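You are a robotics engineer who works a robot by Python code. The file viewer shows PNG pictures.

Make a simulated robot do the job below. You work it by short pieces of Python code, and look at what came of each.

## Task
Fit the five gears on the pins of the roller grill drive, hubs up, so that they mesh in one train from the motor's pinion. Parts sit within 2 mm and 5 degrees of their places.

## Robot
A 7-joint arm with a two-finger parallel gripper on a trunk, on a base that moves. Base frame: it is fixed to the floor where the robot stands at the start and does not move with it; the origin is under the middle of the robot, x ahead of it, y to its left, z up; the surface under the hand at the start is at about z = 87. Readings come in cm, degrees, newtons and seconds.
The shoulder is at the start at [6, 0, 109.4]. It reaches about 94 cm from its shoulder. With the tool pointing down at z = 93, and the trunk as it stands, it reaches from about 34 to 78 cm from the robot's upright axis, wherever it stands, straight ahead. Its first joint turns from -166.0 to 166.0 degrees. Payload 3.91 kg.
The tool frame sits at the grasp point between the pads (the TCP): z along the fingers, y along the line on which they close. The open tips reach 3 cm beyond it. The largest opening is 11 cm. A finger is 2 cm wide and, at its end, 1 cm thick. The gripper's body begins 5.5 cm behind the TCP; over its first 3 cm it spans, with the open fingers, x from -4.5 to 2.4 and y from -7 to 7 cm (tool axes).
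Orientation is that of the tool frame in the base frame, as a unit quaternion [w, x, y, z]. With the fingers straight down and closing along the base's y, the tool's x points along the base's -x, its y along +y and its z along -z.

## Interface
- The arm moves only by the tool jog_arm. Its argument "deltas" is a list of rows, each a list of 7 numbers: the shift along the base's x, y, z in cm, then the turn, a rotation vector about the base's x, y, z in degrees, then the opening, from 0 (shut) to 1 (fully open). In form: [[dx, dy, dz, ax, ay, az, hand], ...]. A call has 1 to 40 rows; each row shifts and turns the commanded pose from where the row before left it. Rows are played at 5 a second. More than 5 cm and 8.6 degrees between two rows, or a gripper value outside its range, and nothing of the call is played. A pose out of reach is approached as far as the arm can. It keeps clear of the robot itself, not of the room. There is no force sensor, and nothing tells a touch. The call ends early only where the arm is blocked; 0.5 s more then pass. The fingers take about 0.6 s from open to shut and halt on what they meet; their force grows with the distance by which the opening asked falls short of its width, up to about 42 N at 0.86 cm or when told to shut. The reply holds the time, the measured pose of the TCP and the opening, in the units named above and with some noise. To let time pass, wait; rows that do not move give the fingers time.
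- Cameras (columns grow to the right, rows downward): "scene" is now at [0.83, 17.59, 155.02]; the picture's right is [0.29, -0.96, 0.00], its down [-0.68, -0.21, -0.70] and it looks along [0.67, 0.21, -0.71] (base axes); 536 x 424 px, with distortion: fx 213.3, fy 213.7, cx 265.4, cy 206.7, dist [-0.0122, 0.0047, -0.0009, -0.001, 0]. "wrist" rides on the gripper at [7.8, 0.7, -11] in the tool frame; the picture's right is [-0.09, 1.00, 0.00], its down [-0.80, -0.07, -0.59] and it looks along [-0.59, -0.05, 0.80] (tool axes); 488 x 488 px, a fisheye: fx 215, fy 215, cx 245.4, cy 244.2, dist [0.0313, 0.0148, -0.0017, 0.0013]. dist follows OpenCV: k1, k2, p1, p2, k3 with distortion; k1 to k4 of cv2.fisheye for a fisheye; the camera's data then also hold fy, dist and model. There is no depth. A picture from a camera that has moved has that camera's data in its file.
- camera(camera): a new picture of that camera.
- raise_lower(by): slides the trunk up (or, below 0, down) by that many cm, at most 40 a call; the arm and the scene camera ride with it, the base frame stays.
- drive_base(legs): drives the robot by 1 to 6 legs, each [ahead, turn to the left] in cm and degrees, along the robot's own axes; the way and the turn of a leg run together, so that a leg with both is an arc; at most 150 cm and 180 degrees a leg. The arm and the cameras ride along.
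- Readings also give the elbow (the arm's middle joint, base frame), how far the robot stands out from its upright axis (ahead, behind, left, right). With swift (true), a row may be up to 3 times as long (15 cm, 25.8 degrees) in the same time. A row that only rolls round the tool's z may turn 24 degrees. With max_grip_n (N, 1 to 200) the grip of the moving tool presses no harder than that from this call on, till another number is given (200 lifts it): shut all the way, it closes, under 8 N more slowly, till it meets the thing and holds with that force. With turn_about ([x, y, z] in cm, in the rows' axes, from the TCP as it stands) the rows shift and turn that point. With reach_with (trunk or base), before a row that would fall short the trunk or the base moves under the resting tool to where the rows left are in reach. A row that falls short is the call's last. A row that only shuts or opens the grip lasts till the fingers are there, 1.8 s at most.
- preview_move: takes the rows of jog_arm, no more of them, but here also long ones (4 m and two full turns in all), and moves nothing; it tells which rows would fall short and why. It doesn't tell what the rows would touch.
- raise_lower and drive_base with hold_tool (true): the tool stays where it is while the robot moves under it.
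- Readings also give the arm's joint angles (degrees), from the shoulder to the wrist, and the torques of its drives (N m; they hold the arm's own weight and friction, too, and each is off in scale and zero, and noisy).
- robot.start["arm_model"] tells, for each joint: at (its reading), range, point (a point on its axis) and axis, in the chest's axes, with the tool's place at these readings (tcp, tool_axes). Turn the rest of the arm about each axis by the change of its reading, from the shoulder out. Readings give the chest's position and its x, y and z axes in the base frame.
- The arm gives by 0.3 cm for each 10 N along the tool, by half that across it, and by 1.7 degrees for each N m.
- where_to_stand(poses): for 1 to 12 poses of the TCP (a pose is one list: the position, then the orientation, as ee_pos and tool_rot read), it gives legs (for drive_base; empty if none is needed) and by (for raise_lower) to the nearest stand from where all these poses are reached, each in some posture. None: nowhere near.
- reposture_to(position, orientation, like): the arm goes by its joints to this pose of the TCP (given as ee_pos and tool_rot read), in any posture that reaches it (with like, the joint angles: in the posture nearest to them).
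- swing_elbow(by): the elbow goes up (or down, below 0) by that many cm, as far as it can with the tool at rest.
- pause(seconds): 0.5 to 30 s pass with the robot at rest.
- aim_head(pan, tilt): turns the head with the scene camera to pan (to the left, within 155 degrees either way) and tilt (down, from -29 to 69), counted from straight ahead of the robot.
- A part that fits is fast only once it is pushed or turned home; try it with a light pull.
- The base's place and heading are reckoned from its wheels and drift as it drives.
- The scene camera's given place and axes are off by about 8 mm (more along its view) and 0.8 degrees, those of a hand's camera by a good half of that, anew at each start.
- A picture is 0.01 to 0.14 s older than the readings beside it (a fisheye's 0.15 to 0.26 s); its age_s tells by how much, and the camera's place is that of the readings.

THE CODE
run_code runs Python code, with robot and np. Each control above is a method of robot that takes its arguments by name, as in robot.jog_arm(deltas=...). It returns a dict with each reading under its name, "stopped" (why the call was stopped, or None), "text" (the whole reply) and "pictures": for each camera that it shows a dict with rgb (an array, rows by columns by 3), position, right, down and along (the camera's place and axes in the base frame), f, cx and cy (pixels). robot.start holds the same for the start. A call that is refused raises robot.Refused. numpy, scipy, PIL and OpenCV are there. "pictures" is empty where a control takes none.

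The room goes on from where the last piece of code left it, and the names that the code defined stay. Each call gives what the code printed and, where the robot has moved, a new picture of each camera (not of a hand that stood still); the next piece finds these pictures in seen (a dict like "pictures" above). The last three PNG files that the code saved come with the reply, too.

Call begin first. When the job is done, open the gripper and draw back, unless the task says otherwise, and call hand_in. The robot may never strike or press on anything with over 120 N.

Request:
begin()

```text
The code runs in /workdir/runs/start0.
time_s: 0.0
ee_pos: [45.97, -13.52, 119.6]
tool_rot: [0.0, 0.0, 1.0, 0.0]
gripper_width: 11.01
joint angles: [-29.5, 9.1, -53.9, 101.4, 7.6, 73.3, -26.3]
joint torques: [-0.12, -10.12, -0.74, -6.96, 0.01, 0.02, -0.02]
elbow: [14.74, 1.49, 146.59]
trunk travel left (down, up): [-53.9, 7.1]
robot x, y, heading: [-0.27, -0.18, -0.1]
stands out: [51.1, 25.0, 26.5, 25.8]
chest position: [-0.02, -0.04, 109.42]
chest axes: [[1.0, 0.0, 0.0], [0.0, 1.0, -0.0001], [0.0, 0.0001, 1.0]]
head pan, tilt: [16.9, 45.2]
at 0 s; pictures: scene, wrist
```

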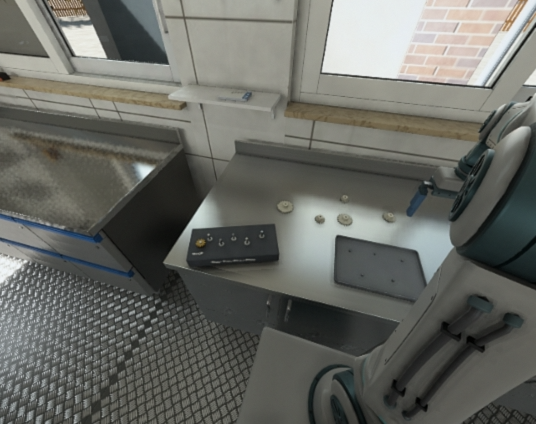

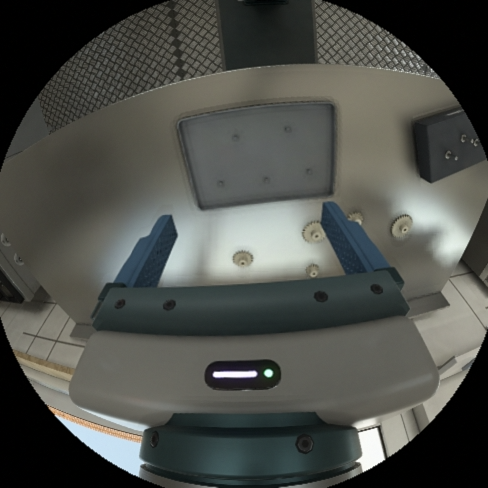

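```python
import cv2, json
from PIL import Image
s=robot.start
for k,v in s.items():
    if k!='pictures': print(k, v)
for c,p in s['pictures'].items():
    print(c,{k:(v if k!='rgb' else v.shape) for k,v in p.items()})
def up(p,box,name,sc=4):
    im=p['rgb'] if isinstance(p,dict) else p
    x0,y0,x1,y1=box
    Image.fromarray(im[y0:y1,x0:x1]).resize(((x1-x0)*sc,(y1-y0)*sc),Image.BICUBIC).save(name)
up(s['pictures']['scene'],(250,160,470,320),'a.png',5)
up(s['pictures']['wrist'],(150,80,430,300),'b.png',4)
```

```text
stopped None
text time_s: 0.0
ee_pos: [45.97, -13.52, 119.6]
tool_rot: [0.0, 0.0, 1.0, 0.0]
gripper_width: 11.01
joint angles: [-29.5, 9.1, -53.9, 101.4, 7.6, 73.3, -26.3]
joint torques: [-0.12, -10.12, -0.74, -6.96, 0.01, 0.02, -0.02]
elbow: [14.74, 1.49, 146.59]
trunk travel left (down, up): [-53.9, 7.1]
robot x, y, heading: [-0.27, -0.18, -0.1]
stands out: [51.1, 25.0, 26.5, 25.8]
chest position: [-0.02, -0.04, 109.42]
chest axes: [[1.0, 0.0, 0.0], [0.0, 1.0, -0.0001], [0.0, 0.0001, 1.0]]
head pan, tilt: [16.9, 45.2]
time_s 0.0
ee_pos [45.97, -13.52, 119.6]
tool_rot [0.0, 0.0, 1.0, 0.0]
gripper_width 11.01
joint angles [-29.5, 9.1, -53.9, 101.4, 7.6, 73.3, -26.3]
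joint torques [-0.12, -10.12, -0.74, -6.96, 0.01, 0.02, -0.02]
elbow [14.74, 1.49, 146.59]
trunk travel left (down, up) [-53.9, 7.1]
robot x, y, heading [-0.27, -0.18, -0.1]
stands out [51.1, 25.0, 26.5, 25.8]
chest position [-0.02, -0.04, 109.42]
chest axes [[1.0, 0.0, 0.0], [0.0, 1.0, -0.0001], [0.0, 0.0001, 1.0]]
head pan, tilt [16.9, 45.2]
arm_model {'at': [-29.48, 9.07, -53.88, 101.4, 7.63, 73.34, -26.26], 'range': [[-164.0, 164.0], [-84.0, 118.0], [-147.0, 147.0], [2.0, 147.0], [-164.0, 164.0], [-115.0, 115.0], [-172.0, 172.0]], 'point': [[6.0, 0.0, -15.99], [6.0, -0.01, 0.01], [7.56, 0.88, 11.26], [14.63, 1.37, 37.18], [25.44, -3.41, 37.56], [45.89, -13.49, 30.75], [45.89, -13.49, 23.75]], 'axis': [[0.0, 0.0001, -1.0], [-0.4922, 0.8705, 0.0], [0.1372, 0.0775, 0.9875], [0.4043, 0.9057, -0.1273], [0.8593, -0.4238, -0.2863], [0.4423, 0.8968, 0.0], [0.0004, -0.0002, -1.0]], 'slides': [False, False, False, False, False, False, False], 'tcp': [45.9, -13.5, 10.25], 'tool_axes': [[-1.0, -0.0001, -0.0004], [-0.0001, 1.0, -0.0002], [0.0004, -0.0002, -1.0]]}
scene {'position': array([  0.83,  17.59, 155.02]), 'right': array([ 0.2914, -0.9566,  0.    ]), 'down': array([-0.679 , -0.2069, -0.7044]), 'along': array([ 0.6738,  0.2052, -0.7098]), 'f': 213.3, 'cx': 265.4, 'cy': 206.7, 'fy': 213.7, 'dist': array([-0.0122,  0.0047, -0.0009, -0.001 ,  0.    ]), 'model': 'radial', 'age_s': 0.134, 'rgb': (424, 536, 3)}
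wrist {'position': array([ 38.15, -12.73, 130.85]), 'right': array([ 8.780e-02,  9.961e-01, -6.000e-04]), 'down': array([ 0.8015, -0.0703,  0.5939]), 'along': array([ 0.5915, -0.0526, -0.8046]), 'f': 215.0, 'cx': 245.4, 'cy': 244.2, 'fy': 215.0, 'dist': array([ 0.0313,  0.0148, -0.0017,  0.0013]), 'model': 'fisheye', 'age_s': 0.171, 'rgb': (488, 488, 3)}
at 0 s; pictures: a.png, b.png
```

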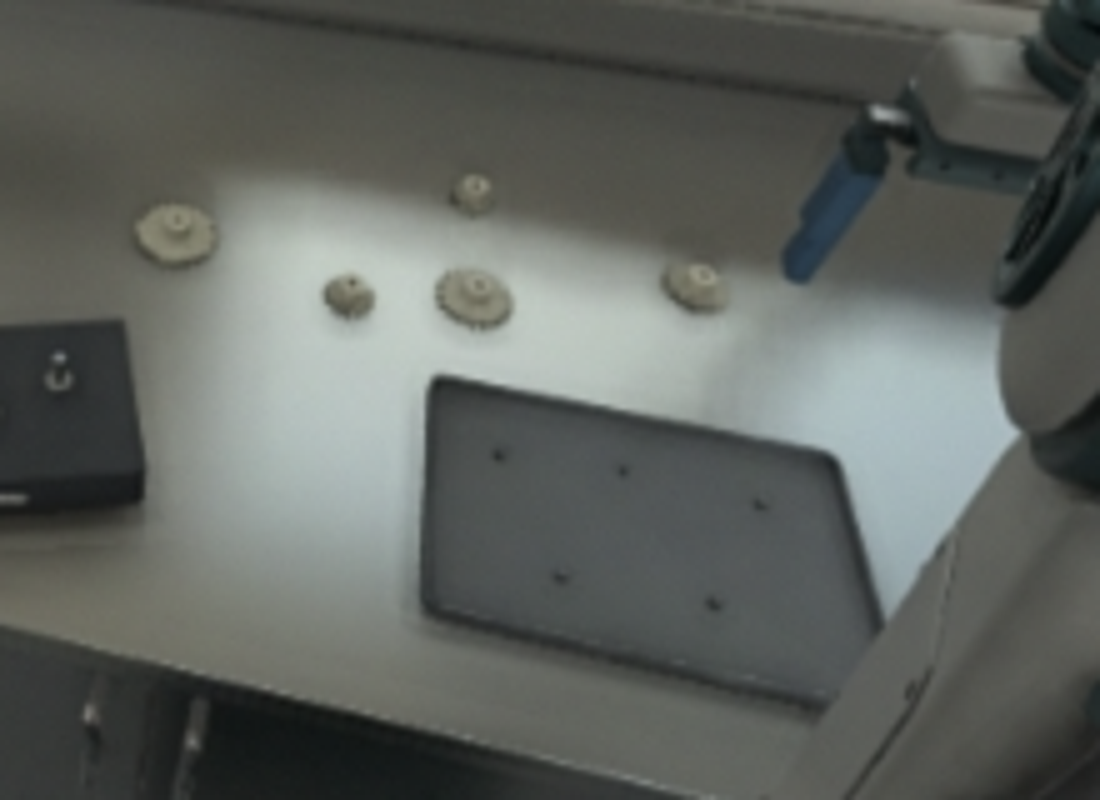

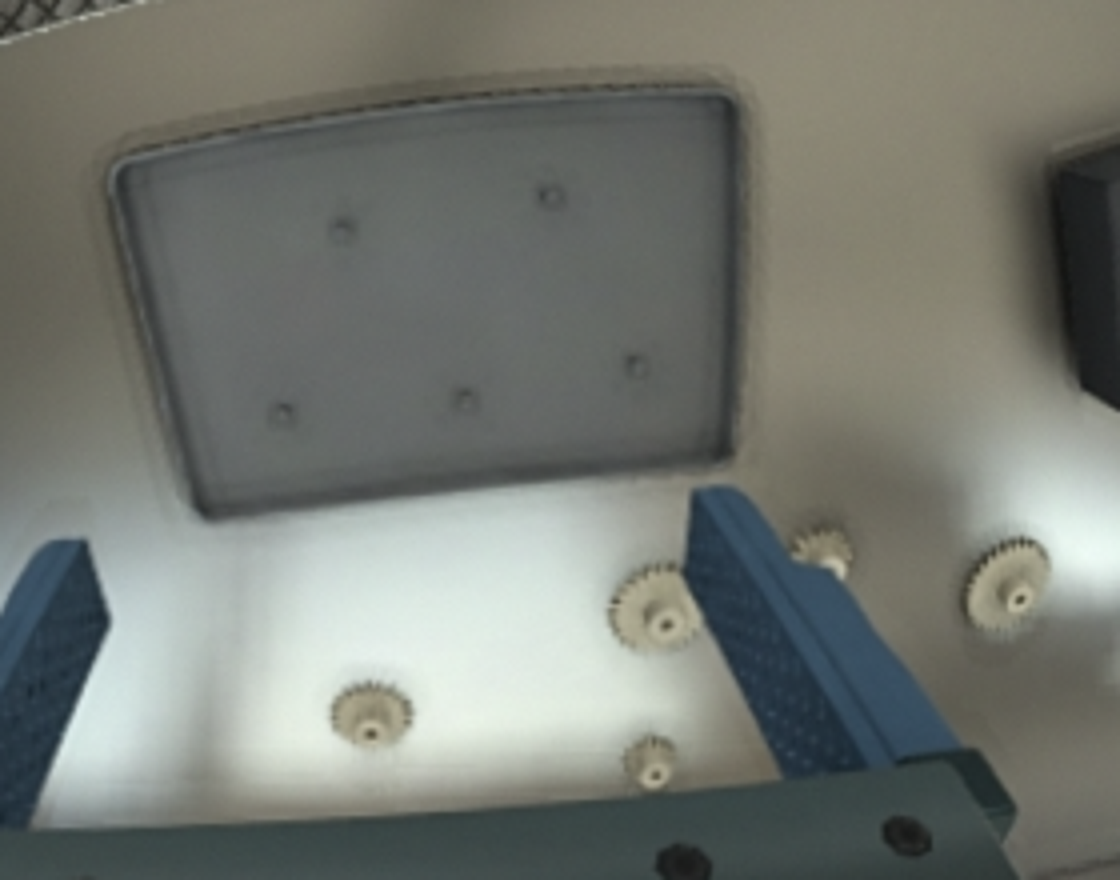

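```python
from scipy.spatial.transform import Rotation as Rot
def ray(p,u,v):
    K=np.array([[p['f'],0,p['cx']],[0,p['fy'],p['cy']],[0,0,1]])
    pt=np.array([[[u,v]]],float)
    if p['model']=='fisheye':
        x,y=(u-p['cx'])/p['f'],(v-p['cy'])/p['fy']
        td=np.hypot(x,y); k=p['dist']; t=td
        for _ in range(20):
            t2=t*t
            t-= (t*(1+k[0]*t2+k[1]*t2**2+k[2]*t2**3+k[3]*t2**4)-td)/(1+3*k[0]*t2+5*k[1]*t2**2+7*k[2]*t2**3+9*k[3]*t2**4)
        d=np.array([np.sin(t)*x/max(td,1e-9),np.sin(t)*y/max(td,1e-9),np.cos(t)])
    else:
        x,y=cv2.undistortPoints(pt,K,np.array(p['dist']))[0,0]; d=np.array([x,y,1.]); d/=np.linalg.norm(d)
    return d[0]*p['right']+d[1]*p['down']+d[2]*p['along']
def onz(p,u,v,z):
    d=ray(p,u,v); o=np.array(p['position']); return o+d*(z-o[2])/d[2]
def proj(p,P):
    P=np.asarray(P,float); q=P-np.array(p['position'])
    x,y,z=q@p['right'],q@p['down'],q@p['along']
    k=p['dist']
    if p['model']=='fisheye':
        r=np.hypot(x,y); t=np.arctan2(r,z); t2=t*t
        td=t*(1+k[0]*t2+k[1]*t2**2+k[2]*t2**3+k[3]*t2**4)
        s=td/np.maximum(r,1e-9)
        return np.stack([p['cx']+p['f']*x*s,p['cy']+p['fy']*y*s],-1)
    x=x/z;y=y/z;r2=x*x+y*y
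    rad=1+k[0]*r2+k[1]*r2*r2+k[4]*r2**3
    xd=x*rad+2*k[2]*x*y+k[3]*(r2+2*x*x); yd=y*rad+k[2]*(r2+2*y*y)+2*k[3]*x*y
    return np.stack([p['cx']+p['f']*xd,p['cy']+p['fy']*yd],-1)
w=s['pictures']['wrist']
for uv in [(242,258),(314,232),(313,270),(402,226),(356,219),(236,137),(288,129),(221,183),(266,180),(309,172),(6,242),(18,260)]:
    print(uv,onz(w,*uv,87.5).round(1))
r=robot.aim_head(pan=-40,tilt=45)
p=robot.camera(camera='scene')['pictures']['scene']
up(p,(0,0,536,424),'a.png',2)
up(w,(0,150,120,330),'b.png',5)
```

```text
(242, 258) [ 74.4 -16.9  87.5]
(314, 232) [67.8  1.7 87.5]
(313, 270) [80.8  2.9 87.5]
(402, 226) [67.6 28.4 87.5]
(356, 219) [64.6 12.7 87.5]
(236, 137) [ 44.1 -15.1  87.5]
(288, 129) [43.2 -4.9 87.5]
(221, 183) [ 53.5 -19.3  87.5]
(266, 180) [53.7 -9.8 87.5]
(309, 172) [52.3 -0.5 87.5]
(6, 242) [  60.7 -109.6   87.5]
(18, 260) [  69.9 -109.7   87.5]
at 2 s; pictures: scene, wrist, a.png, b.png
```

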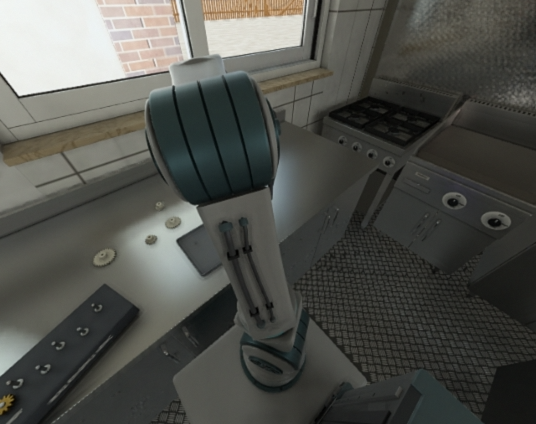

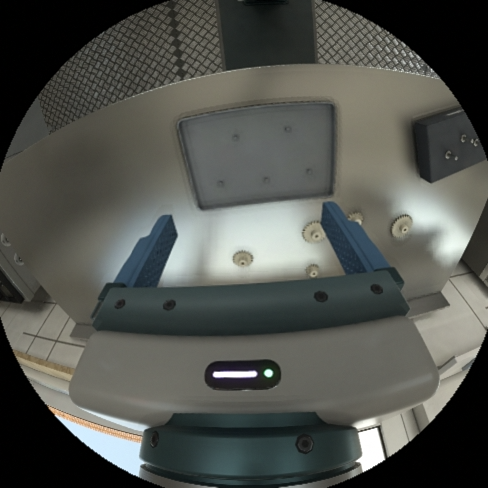

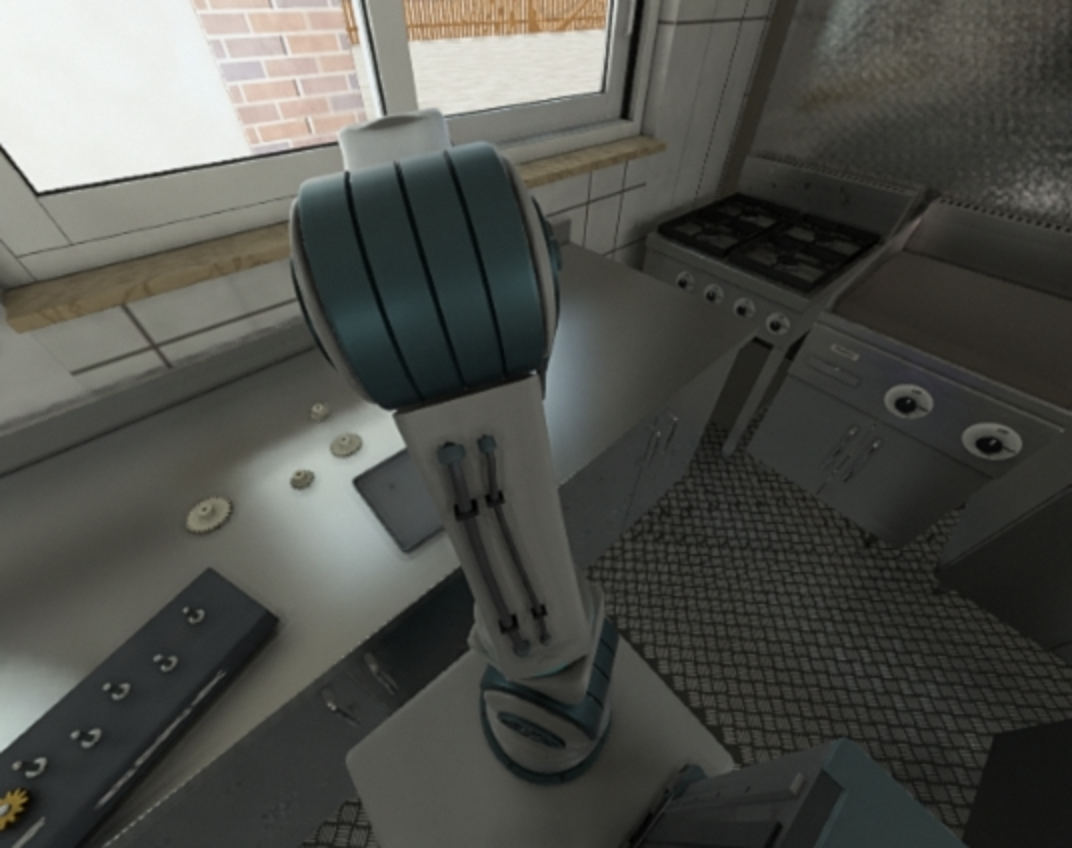

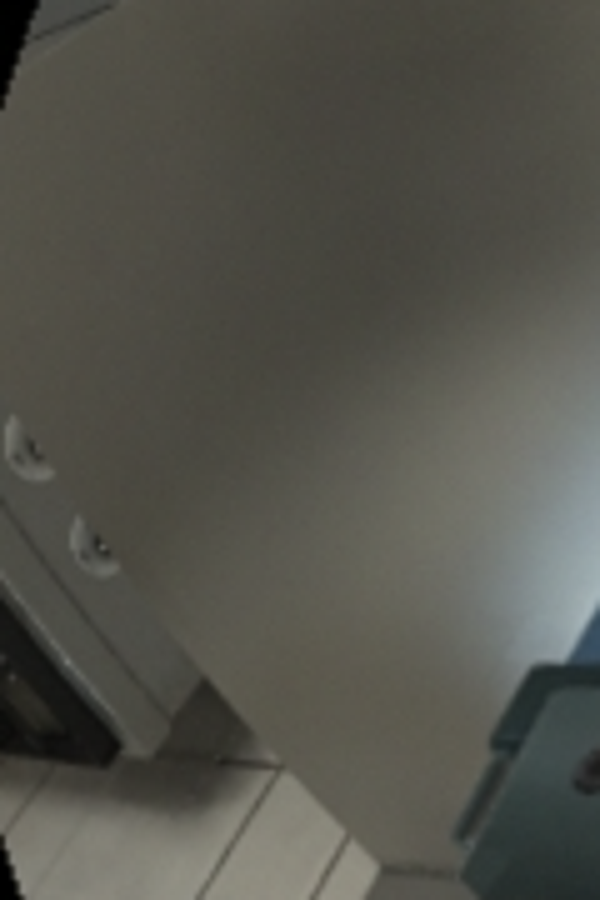

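```python
r=robot.aim_head(pan=25,tilt=55)
p=robot.camera(camera='scene')['pictures']['scene']
print({k:v for k,v in p.items() if k!='rgb'})
up(p,(170,130,400,280),'a.png',5)
S1=p
```

```text
{'position': array([ -0.56,  18.31, 153.59]), 'right': array([ 0.4222, -0.9065,  0.    ]), 'down': array([-0.7424, -0.3458, -0.5738]), 'along': array([ 0.5202,  0.2422, -0.819 ]), 'f': 213.3, 'cx': 265.4, 'cy': 206.7, 'fy': 213.7, 'dist': array([-0.0122,  0.0047, -0.0009, -0.001 ,  0.    ]), 'model': 'radial', 'age_s': 0.107}
at 3 s; pictures: scene, wrist, a.png
```

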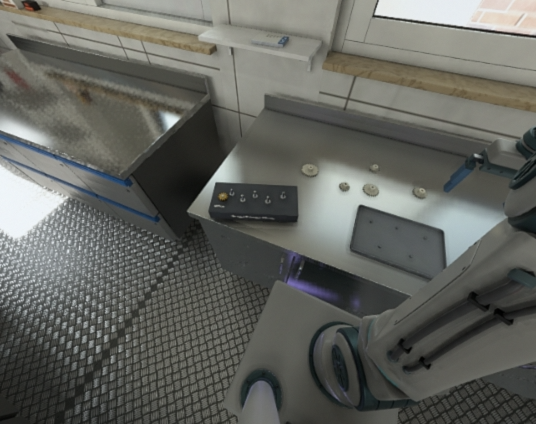

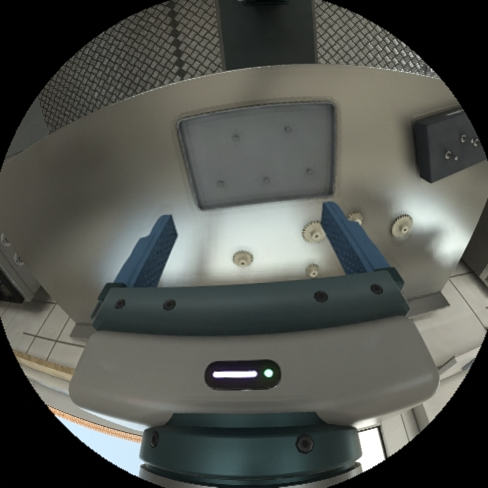

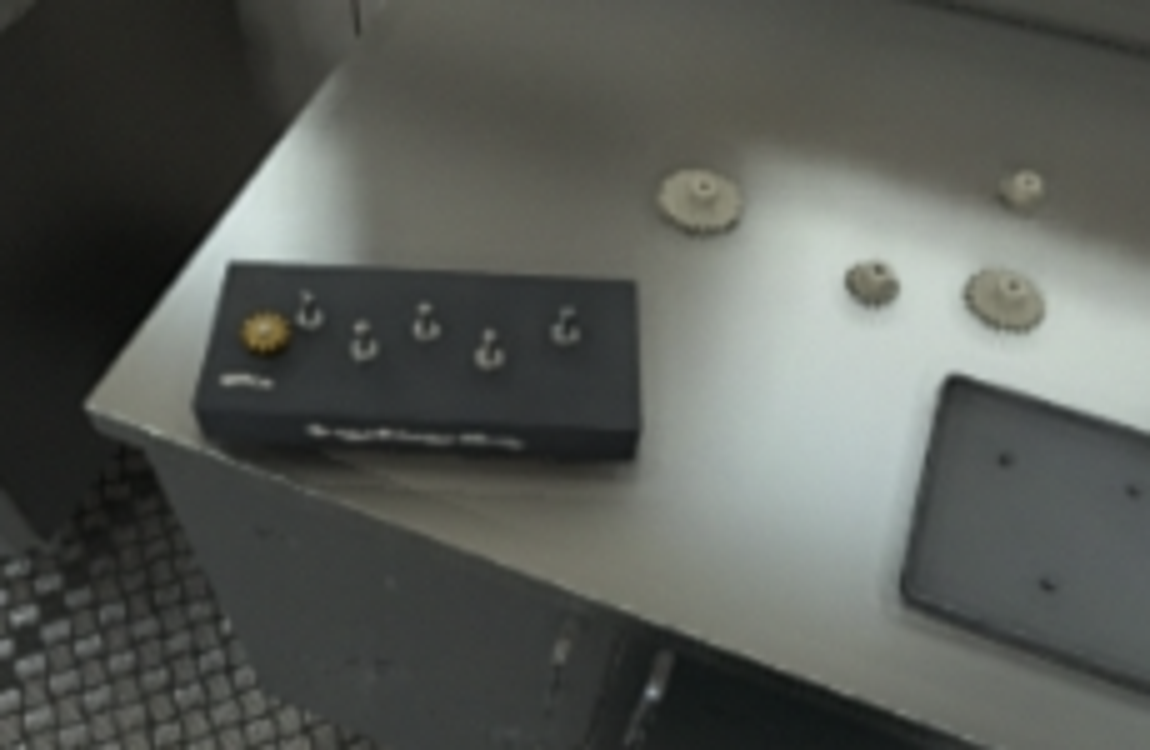

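```python
def f(u,v,z): return onz(S1,170+u/5-0.4,130+v/5-0.4,z).round(1)
for uv in [(265,333),(310,316),(363,349),(427,328),(489,356),(566,331),(229,264),(637,282),(640,428),(195,408)]:
    print(uv,f(*uv,93))
for uv in [(700,203),(872,286),(1005,300),(1022,193),(635,460),(88,407)]:
    print(uv,f(*uv,87.5))
Q=[0,0,1,0]
print(robot.where_to_stand(poses=[[44,47,95]+Q,[52,22,95]+Q,[74,-17,90]+Q,[80,3,90]+Q,[68,28,90]+Q])['text'])
print(robot.where_to_stand(poses=[[44,47,95]+Q,[52,22,95]+Q,[74,-17,90]+Q,[68,28,90]+Q])['text'])
```

```text
(265, 333) [35.6 52.1 93. ]
(310, 316) [38.3 50.  93. ]
(363, 349) [37.3 45.  93. ]
(427, 328) [40.9 41.8 93. ]
(489, 356) [40.5 36.7 93. ]
(566, 331) [44.9 32.6 93. ]
(229, 264) [40.1 58.  93. ]
(637, 282) [51.4 29.5 93. ]
(640, 428) [39.3 24.9 93. ]
(195, 408) [28. 53. 93.]
(700, 203) [66.8 28.7 87.5]
(872, 286) [63.8 13.1 87.5]
(1005, 300) [66.9  3.  87.5]
(1022, 193) [79.8  3.6 87.5]
(635, 460) [40.2 24.9 87.5]
(88, 407) [27.3 63.5 87.5]
legs: None
by: None
legs: [[0.0, -45.0], [10.61, 0.0], [0.0, 135.0]]
by: 0.0
at 3 s; pictures: scene, wrist
```

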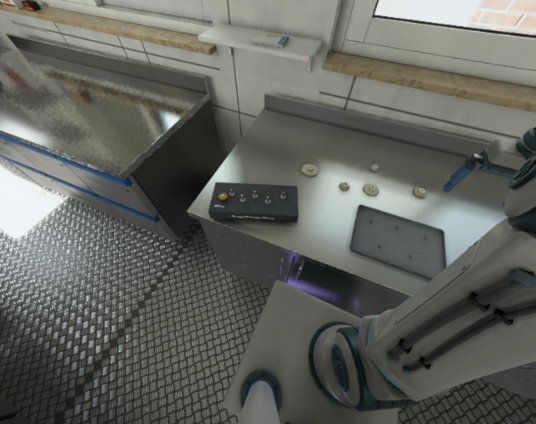

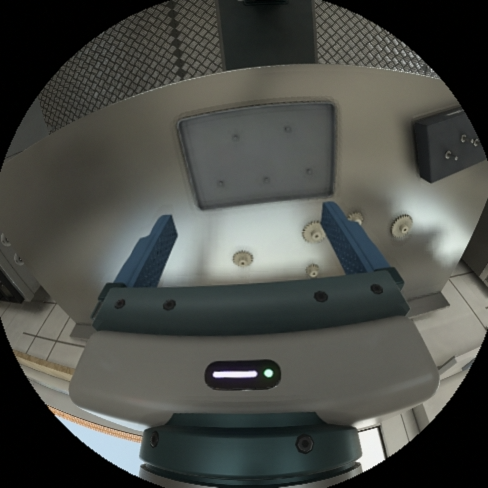

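```python
import time, pickle
def q2R(q): return Rot.from_quat([q[1],q[2],q[3],q[0]])
def R2q(R):
    q=R.as_quat(); return [q[3],q[0],q[1],q[2]]
R0=q2R([0,0,1,0])
def RZ(yaw,tilt=0,roll=0):
    # yaw about base z; tilt>0 leans the fingers to point outward (+x before yaw)
    return Rot.from_euler('z',yaw,degrees=True)*Rot.from_euler('y',-tilt,degrees=True)*Rot.from_euler('x',roll,degrees=True)*R0
ST={'pos':np.array(s['ee_pos']),'R':q2R(s['tool_rot']),'g':1.0,'last':s}
def upd(r):
    ST['last']=r
    return r
def rows_to(pos,R=None,g=None,step=3.0,astep=6.0,p0=None,Rs=None):
    p0=ST['pos'] if p0 is None else p0
    Rs=ST['R'] if Rs is None else Rs
    pos=np.array(pos,float); R=Rs if R is None else R
    g=ST['g'] if g is None else g
    d=pos-p0; rv=(R*Rs.inv()).as_rotvec(degrees=True)
    n=int(max(1,np.ceil(np.linalg.norm(d)/step),np.ceil(np.linalg.norm(rv)/astep)))
    return [list(d/n)+list(rv/n)+[g] for _ in range(n)],pos,R,g
def go(pos,R=None,g=None,step=3.0,astep=6.0,verbose=True,**kw):
    rows,pos,R,g=rows_to(pos,R,g,step,astep)
    for i in range(0,len(rows),40):
        r=robot.jog_arm(deltas=[[float(x) for x in row] for row in rows[i:i+40]],**kw); upd(r)
        if r['stopped']: break
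    ST['g']=g
    e=np.array(r['ee_pos'])-pos; ea=(q2R(r['tool_rot'])*R.inv()).as_rotvec(degrees=True)
    if r['stopped'] or np.linalg.norm(e)>1.0:
        print('!! stopped',r['stopped'],r['text'])
        ST['pos']=np.array(r['ee_pos']); ST['R']=q2R(r['tool_rot'])
    else:
        ST['pos']=pos; ST['R']=R
    if verbose: print('at',r['ee_pos'],'err',e.round(2),ea.round(2),'w',r['gripper_width'],'t',r['time_s'])
    return r
LOG=[]
def snap(tag='',cam='wrist',wait=0.5):
    if wait: upd(robot.pause(seconds=wait))
    r=robot.camera(camera=cam); p=dict(r['pictures'][cam]); p['tag']=tag
    p['rd']={k:v for k,v in r.items() if k not in('pictures',)}
    p['rd0']={k:v for k,v in ST['last'].items() if k not in('pictures',)}
    p['cmd']=(ST['pos'].copy(),ST['R'])
    LOG.append(p); return p
r=go([40,38,119.6],RZ(0))
print(r['text']); print(r.keys(), r['pictures'].keys())
r=go([42,42,108],RZ(20))
p=snap('drive0')
print(p['rd'])
up(p,(100,50,400,350),'a.png',4)
```

```text
at [39.81, 38.04, 119.51] err [-0.19  0.04 -0.09] [-0.11  0.    0.  ] w 11.01 t 7.5
time_s: 7.5
ee_pos: [39.81, 38.04, 119.51]
tool_rot: [0.0, 0.0, 1.0, -0.001]
gripper_width: 11.01
joint angles: [-65.7, 20.2, -23.5, 83.9, 8.0, 77.6, 41.8]
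joint torques: [0.37, -17.86, -0.76, -7.25, 0.16, -0.1, -0.05]
elbow: [14.19, 14.55, 144.19]
joints allow a turn about the tool's z of: [170.0, -220.0]
trunk travel left (down, up): [-53.9, 7.1]
robot x, y, heading: [-0.27, -0.18, -0.1]
stands out: [45.3, 25.0, 45.0, 25.8]
chest position: [-0.03, -0.06, 109.46]
chest axes: [[1.0, 0.0001, 0.0001], [-0.0001, 1.0, 0.0001], [-0.0001, -0.0001, 1.0]]
head pan, tilt: [25.0, 55.0]
dict_keys(['stopped', 'text', 'time_s', 'ee_pos', 'tool_rot', 'gripper_width', 'joint angles', 'joint torques', 'elbow', "joints allow a turn about the tool's z of", 'trunk travel left (down, up)', 'robot x, y, heading', 'stands out', 'chest position', 'chest axes', 'head pan, tilt', 'pictures']) dict_keys([])
at [41.89, 42.04, 107.96] err [-0.11  0.04 -0.04] [ 0.02 -0.11 -0.08] w 11.01 t 9.0
{'stopped': None, 'text': 'taken', 'taken': ''}
at 9 s; pictures: scene, wrist, a.png
```

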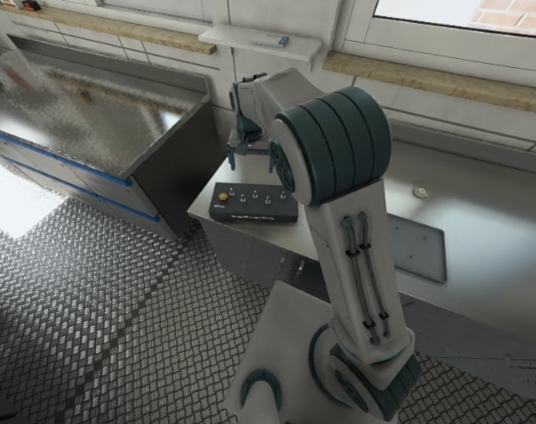

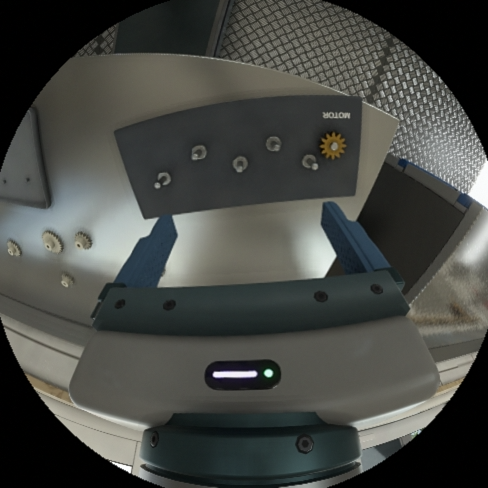

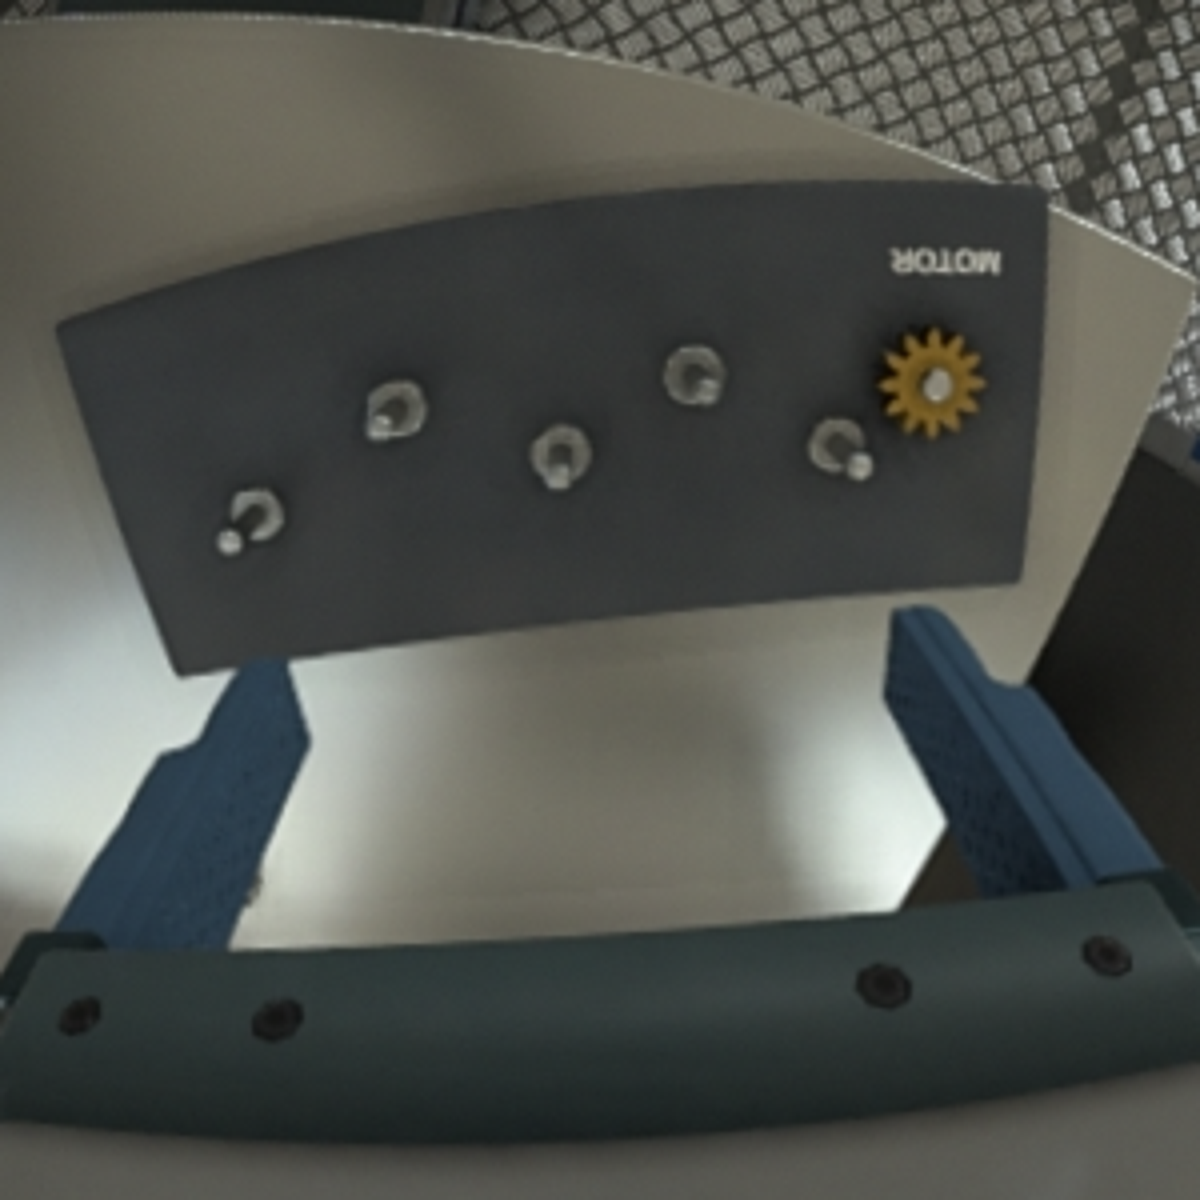

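```python
views=[([36,42,108],RZ(20)),([48,44,108],RZ(20)),([40,50,108],RZ(20)),([45,33,108],RZ(20)),([42,41,108],RZ(65)),([42,41,108],RZ(-25))]
for i,(P,R) in enumerate(views):
    go(P,R); snap('drive%d'%(i+1),wait=0.6)
def mosaic(ps,name,box=(0,0,488,488),sc=1,nc=3):
    x0,y0,x1,y1=box
    ims=[cv2.resize(p['rgb'][y0:y1,x0:x1],None,fx=sc,fy=sc,interpolation=cv2.INTER_CUBIC) for p in ps]
    while len(ims)%nc: ims.append(np.zeros_like(ims[0]))
    Image.fromarray(np.vstack([np.hstack(ims[i:i+nc]) for i in range(0,len(ims),nc)])).save(name)
mosaic(LOG[1:7],'a.png',(44,20,444,300),1.5,2)
```

```text
at [35.81, 41.93, 108.0] err [-0.19 -0.07  0.  ] [ 0.15 -0.21 -0.19] w 11.01 t 10.3
at [47.78, 43.93, 108.01] err [-0.22 -0.07  0.01] [ 0.09  0.13 -0.19] w 11.01 t 12.3
at [39.93, 50.01, 107.99] err [-0.07  0.01 -0.01] [ 0.13 -0.09 -0.19] w 11.01 t 14.1
at [45.15, 32.96, 108.05] err [ 0.15 -0.04  0.05] [ 0.09  0.13 -0.08] w 11.01 t 16.4
at [41.83, 41.06, 107.91] err [-0.17  0.06 -0.09] [0.   0.   0.25] w 11.01 t 19.0
at [41.84, 40.91, 107.94] err [-0.16 -0.09 -0.06] [-0.09  0.14 -0.18] w 11.01 t 23.2
at 24 s; pictures: scene, wrist, a.png
```

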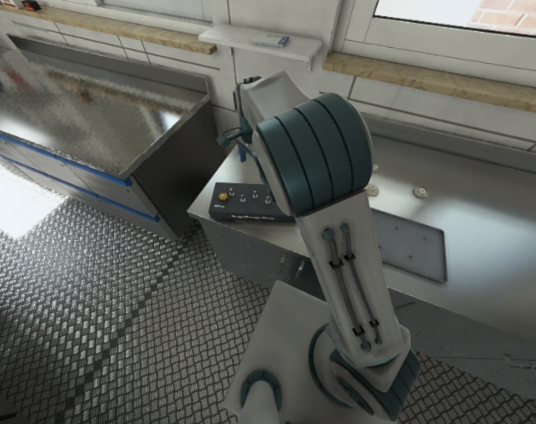

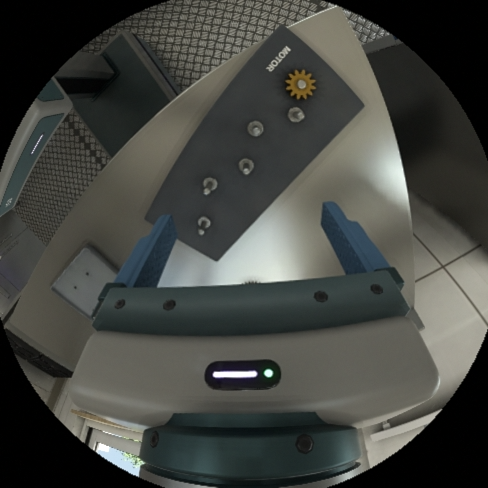

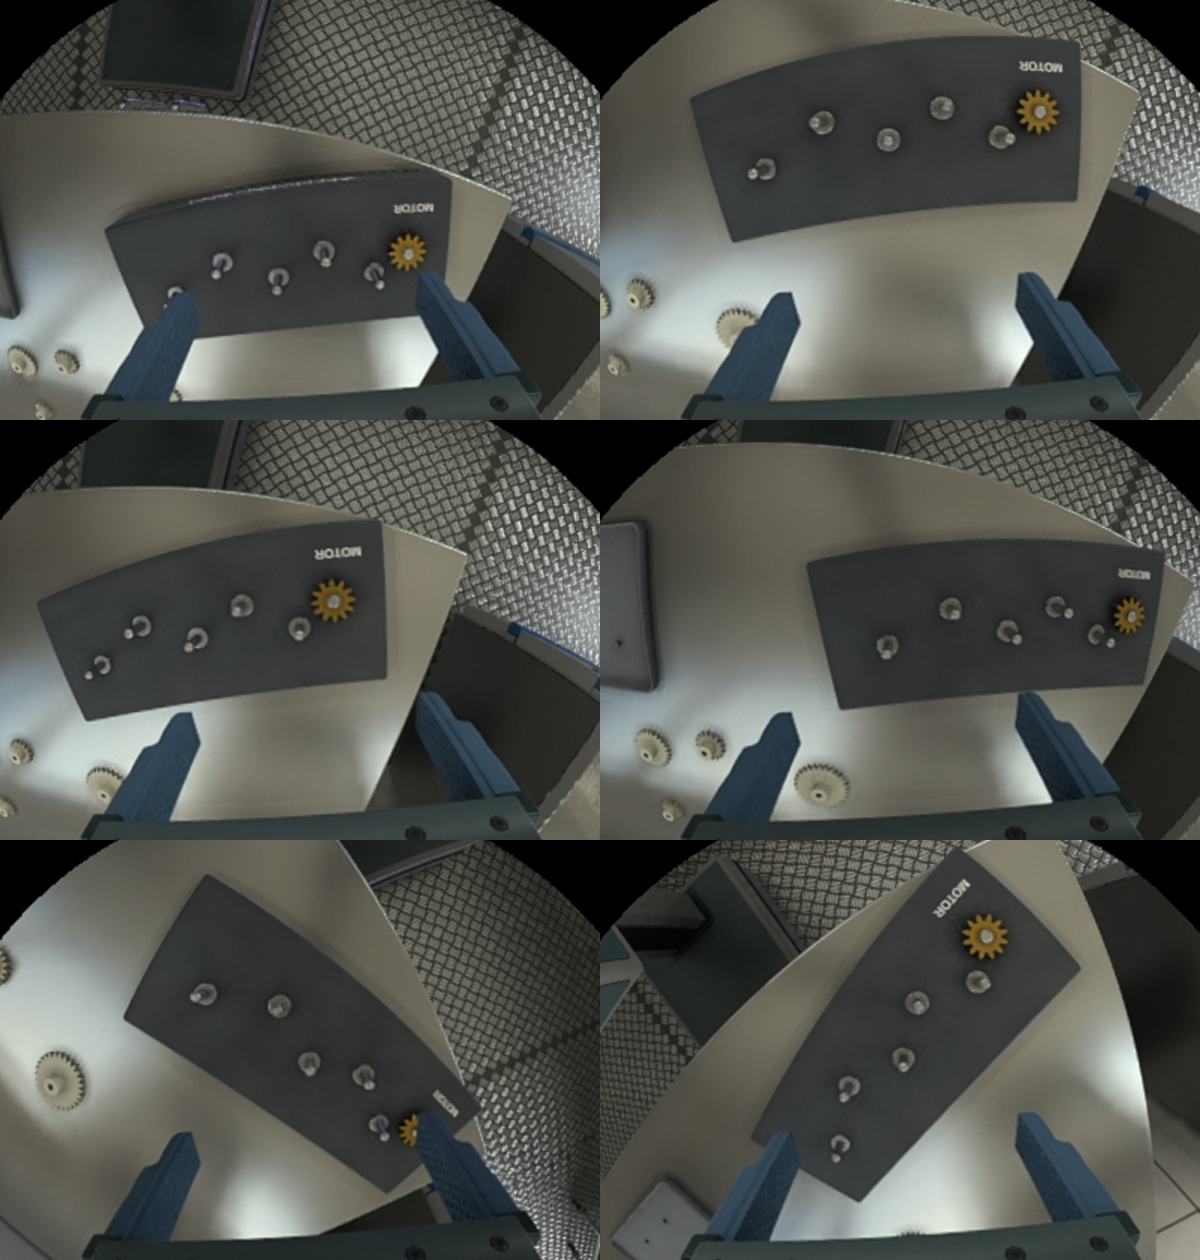

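```python
def tri(obs):
    A=np.zeros((3,3));b=np.zeros(3)
    for p,u,v in obs:
        d=ray(p,u,v);M=np.eye(3)-np.outer(d,d);A+=M;b+=M@np.array(p['position'])
    X=np.linalg.solve(A,b)
    return X,[np.round(proj(p,X)-[u,v],1) for p,u,v in obs]
def m(i,x,y):
    k=i-1; x-=600*(k%2); y-=420*(k//2)
    return (LOG[i],44+(x+.5)/1.5-.5,20+(y+.5)/1.5-.5)
def z0(x,y): return (LOG[0],100+(x+.5)/4-.5,50+(y+.5)/4-.5)
print('collar3',tri([z0(561,455),m(1,278,278),m(2,888,139),m(3,197,638),m(4,1009,631),m(5,309,1063),m(6,903,1058)]))
print('top3',tri([z0(559,477),m(1,277,290),m(2,887,140),m(3,190,646),m(4,1016,639)]))
print('top5',tri([z0(230,542),m(2,753,174),m(3,89,675),m(4,886,654)]))
print('top1',tri([z0(859,466),m(1,380,285),m(2,1010,138),m(4,1111,643)]))
print('pinion top',tri([z0(937,384),m(1,409,254),m(2,1040,111),m(3,334,602),m(4,1132,616),m(6,987,937)]))
print('corner',tri([z0(57,327),m(1,106,230),m(2,691,99),m(3,38,604),m(4,807,563),m(5,207,874),m(6,751,1138)]))
print('corner',tri([z0(1048,187),m(1,451,179),m(2,1080,42),m(3,382,520),m(4,1163,551)]))
print('corner',tri([z0(179,676),m(2,734,242),m(3,88,721),m(4,841,709),m(5,124,1018),m(6,860,1202)]))
for p in LOG: 
    r=p['rd0']; R=q2R(r['tool_rot']); print(R.inv().apply(p['position']-np.array(r['ee_pos'])).round(2), R.inv().apply(p['along']).round(4), R.inv().apply(p['right']).round(4), '|', p['cmd'][1].inv().apply(p['position']-p['cmd'][0]).round(2),p['cmd'][1].inv().apply(p['along']).round(4))
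```

```text
collar3 (array([41.39375838, 41.32325664, 92.86665991]), [array([-0.2, -0.2]), array([-0.5,  0.6]), array([-0.3,  0.1]), array([ 0.8, -0.7]), array([-0.7,  1. ]), array([1.1, 0.3]), array([-0.4, -0.3])])
top3 (array([41.40174694, 41.35657628, 95.06814815]), [array([ 0.2, -0.6]), array([-0.7,  0.4]), array([-0.2,  0.3]), array([ 0.5, -0.8]), array([0.2, 0.7])])
top5 (array([45.60430459, 31.89613113, 95.1233741 ]), [array([ 0.2, -0.2]), array([-0.8, -0.1]), array([ 0.4, -1.1]), array([0.1, 1.6])])
top1 (array([38.56748447, 49.65729481, 95.14333317]), [array([ 0.3, -0.5]), array([-0.3,  0.2]), array([ 0.5, -0.1]), array([-0.4,  0.3])])
pinion top (array([35.64512169, 51.50855212, 93.8907137 ]), [array([-0.2,  0.4]), array([-0.6,  0.8]), array([0.1, 0. ]), array([ 0.9, -1.1]), array([-0.5,  1.2]), array([-1.2, -1.3])])
corner (array([40.33970069, 23.87931459, 92.04734371]), [array([ 0.3, -0.1]), array([-1.6,  0.2]), array([-1. ,  0.1]), array([ 0.4, -2. ]), array([0.1, 2. ]), array([0.2, 1.8]), array([-0.2, -0.5])])
corner (array([28.28951496, 53.40677318, 91.91480143]), [array([-0.7,  0.1]), array([0.4, 0.1]), array([-0.6, -0.3]), array([ 0.7, -0.9]), array([-0. ,  0.9])])
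corner (array([53.13162468, 28.96065989, 91.91899442]), [array([ 0.3, -0.1]), array([-1. ,  0.6]), array([ 0.1, -0.9]), array([-0.4,  1.2]), array([0.5, 0.7]), array([-0.5, -0.6])])
[  7.78   0.76 -11.33] [-0.5928 -0.0521  0.8036] [-0.0891  0.996  -0.0012] | [  7.87   0.84 -11.28] [-0.5946 -0.0516  0.8023]
[  7.63   0.86 -11.08] [-0.5909 -0.051   0.8051] [-0.0877  0.9961 -0.0012] | [  7.84   0.84 -11.07] [-0.5927 -0.0505  0.8038]
[  7.65   0.86 -11.09] [-0.5915 -0.0533  0.8046] [-8.920e-02  9.959e-01  3.000e-04] | [  7.92   0.85 -11.1 ] [-0.5936 -0.0512  0.8032]
[  7.7    0.75 -11.23] [-0.5918 -0.0546  0.8043] [-0.0885  0.9961  0.0024] | [  7.79   0.73 -11.19] [-0.5939 -0.0525  0.8029]
[  7.99   0.8  -11.27] [-0.5933 -0.0532  0.8033] [-9.01e-02  9.96e-01 -5.00e-04] | [  7.85   0.74 -11.34] [-0.5916 -0.0537  0.8045]
[  7.76   0.56 -11.38] [-0.5919 -0.0535  0.8042] [-8.92e-02  9.96e-01  7.00e-04] | [  7.8   0.7 -11.3] [-0.592  -0.0525  0.8042]
[  7.78   0.82 -11.37] [-0.5897 -0.0519  0.806 ] [-0.0876  0.9962 -0.    ] | [  7.88   0.72 -11.29] [-0.5901 -0.0531  0.8056]
at 24 s; pictures: none, as the robot has not moved
```

```python
E=[];C=[];J=[];Qs=[];A=[]
t0=time.time()
for i in range(16):
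    r=robot.pause(seconds=0.5); E.append(r['ee_pos']); J.append(r['joint angles']); Qs.append(r['tool_rot'])
    p=robot.camera(camera='wrist')['pictures']['wrist']; C.append(p['position']); A.append(p['along'])
print(time.time()-t0)
E=np.array(E);C=np.array(C);J=np.array(J)
print(np.hstack([E,C]).round(2)); print(E.mean(0),E.std(0),C.mean(0),C.std(0),J.std(0),np.std(Qs,0),np.std(A,0)); print(ST['pos'], r['time_s'])
```

```text
26.363535165786743
[[ 41.86  40.93 107.93  35.16  44.97 119.29]
 [ 41.86  40.93 107.93  35.16  44.97 119.29]
 [ 41.86  40.93 107.93  35.16  44.98 119.29]
 [ 41.86  40.93 107.93  35.16  44.98 119.29]
 [ 41.86  40.93 107.93  35.16  44.98 119.29]
 [ 41.86  40.93 107.93  35.16  44.98 119.29]
 [ 41.86  40.93 107.93  35.16  44.98 119.29]
 [ 41.86  40.93 107.93  35.16  44.97 119.29]
 [ 41.86  40.93 107.93  35.16  44.98 119.29]
 [ 41.86  40.93 107.93  35.16  44.98 119.29]
 [ 41.86  40.92 107.93  35.16  44.97 119.29]
 [ 41.86  40.93 107.93  35.16  44.98 119.29]
 [ 41.86  40.93 107.93  35.16  44.98 119.29]
 [ 41.86  40.92 107.93  35.16  44.97 119.29]
 [ 41.86  40.93 107.93  35.16  44.98 119.29]
 [ 41.86  40.93 107.93  35.16  44.98 119.29]]
[ 41.86     40.92875 107.93   ] [7.10542736e-15 3.30718914e-03 4.26325641e-14] [ 35.16      44.976875 119.29    ] [1.42108547e-14 4.63512405e-03 2.84217094e-14] [1.42108547e-14 7.10542736e-15 7.10542736e-15 0.00000000e+00
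 3.55271368e-15 0.00000000e+00 1.42108547e-14] [0.00000000e+00 8.32667268e-17 4.44089210e-16 4.33680869e-19] [4.96078371e-05 5.55111512e-17 0.00000000e+00]
[ 42.  41. 108.] 31.9
at 32 s; pictures: scene, wrist
```

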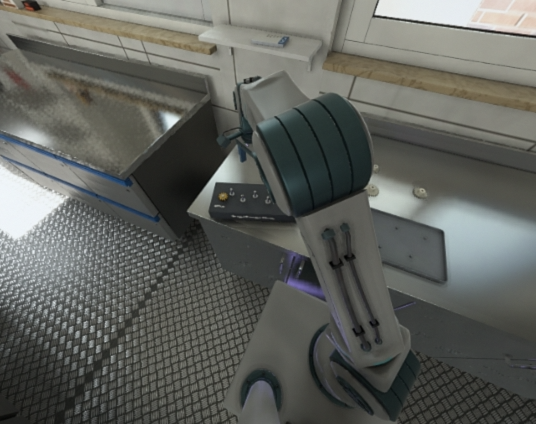

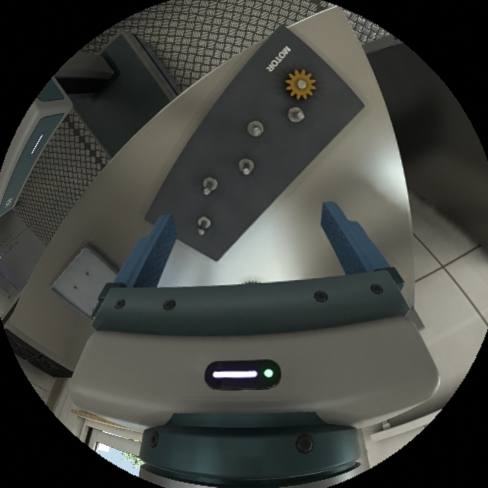

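```python
n0=len(LOG)
views=[([41,48,100.5],RZ(22)),([44,41,100.5],RZ(22)),([47,34,100.5],RZ(22)),([41,40,100.5],RZ(22))]
for i,(P,R) in enumerate(views):
    go(P,R); snap('driveC%d'%(i),wait=0.6)
up(LOG[n0],(120,70,380,250),'a.png',5)
up(LOG[-1],(100,100,380,280),'b.png',5)
```

```text
at [40.89, 47.98, 100.42] err [-0.11 -0.02 -0.08] [-0.05 -0.36  0.01] w 11.01 t 34.0
at [43.85, 41.11, 100.61] err [-0.15  0.11  0.11] [ 0.16 -0.2  -0.1 ] w 11.01 t 35.7
at [46.94, 34.21, 100.59] err [-0.06  0.21  0.09] [ 0.16 -0.2  -0.1 ] w 11.01 t 37.4
at [40.86, 40.1, 100.53] err [-0.14  0.1   0.03] [ 0.07 -0.34 -0.1 ] w 11.01 t 39.1
at 40 s; pictures: scene, wrist, a.png, b.png
```

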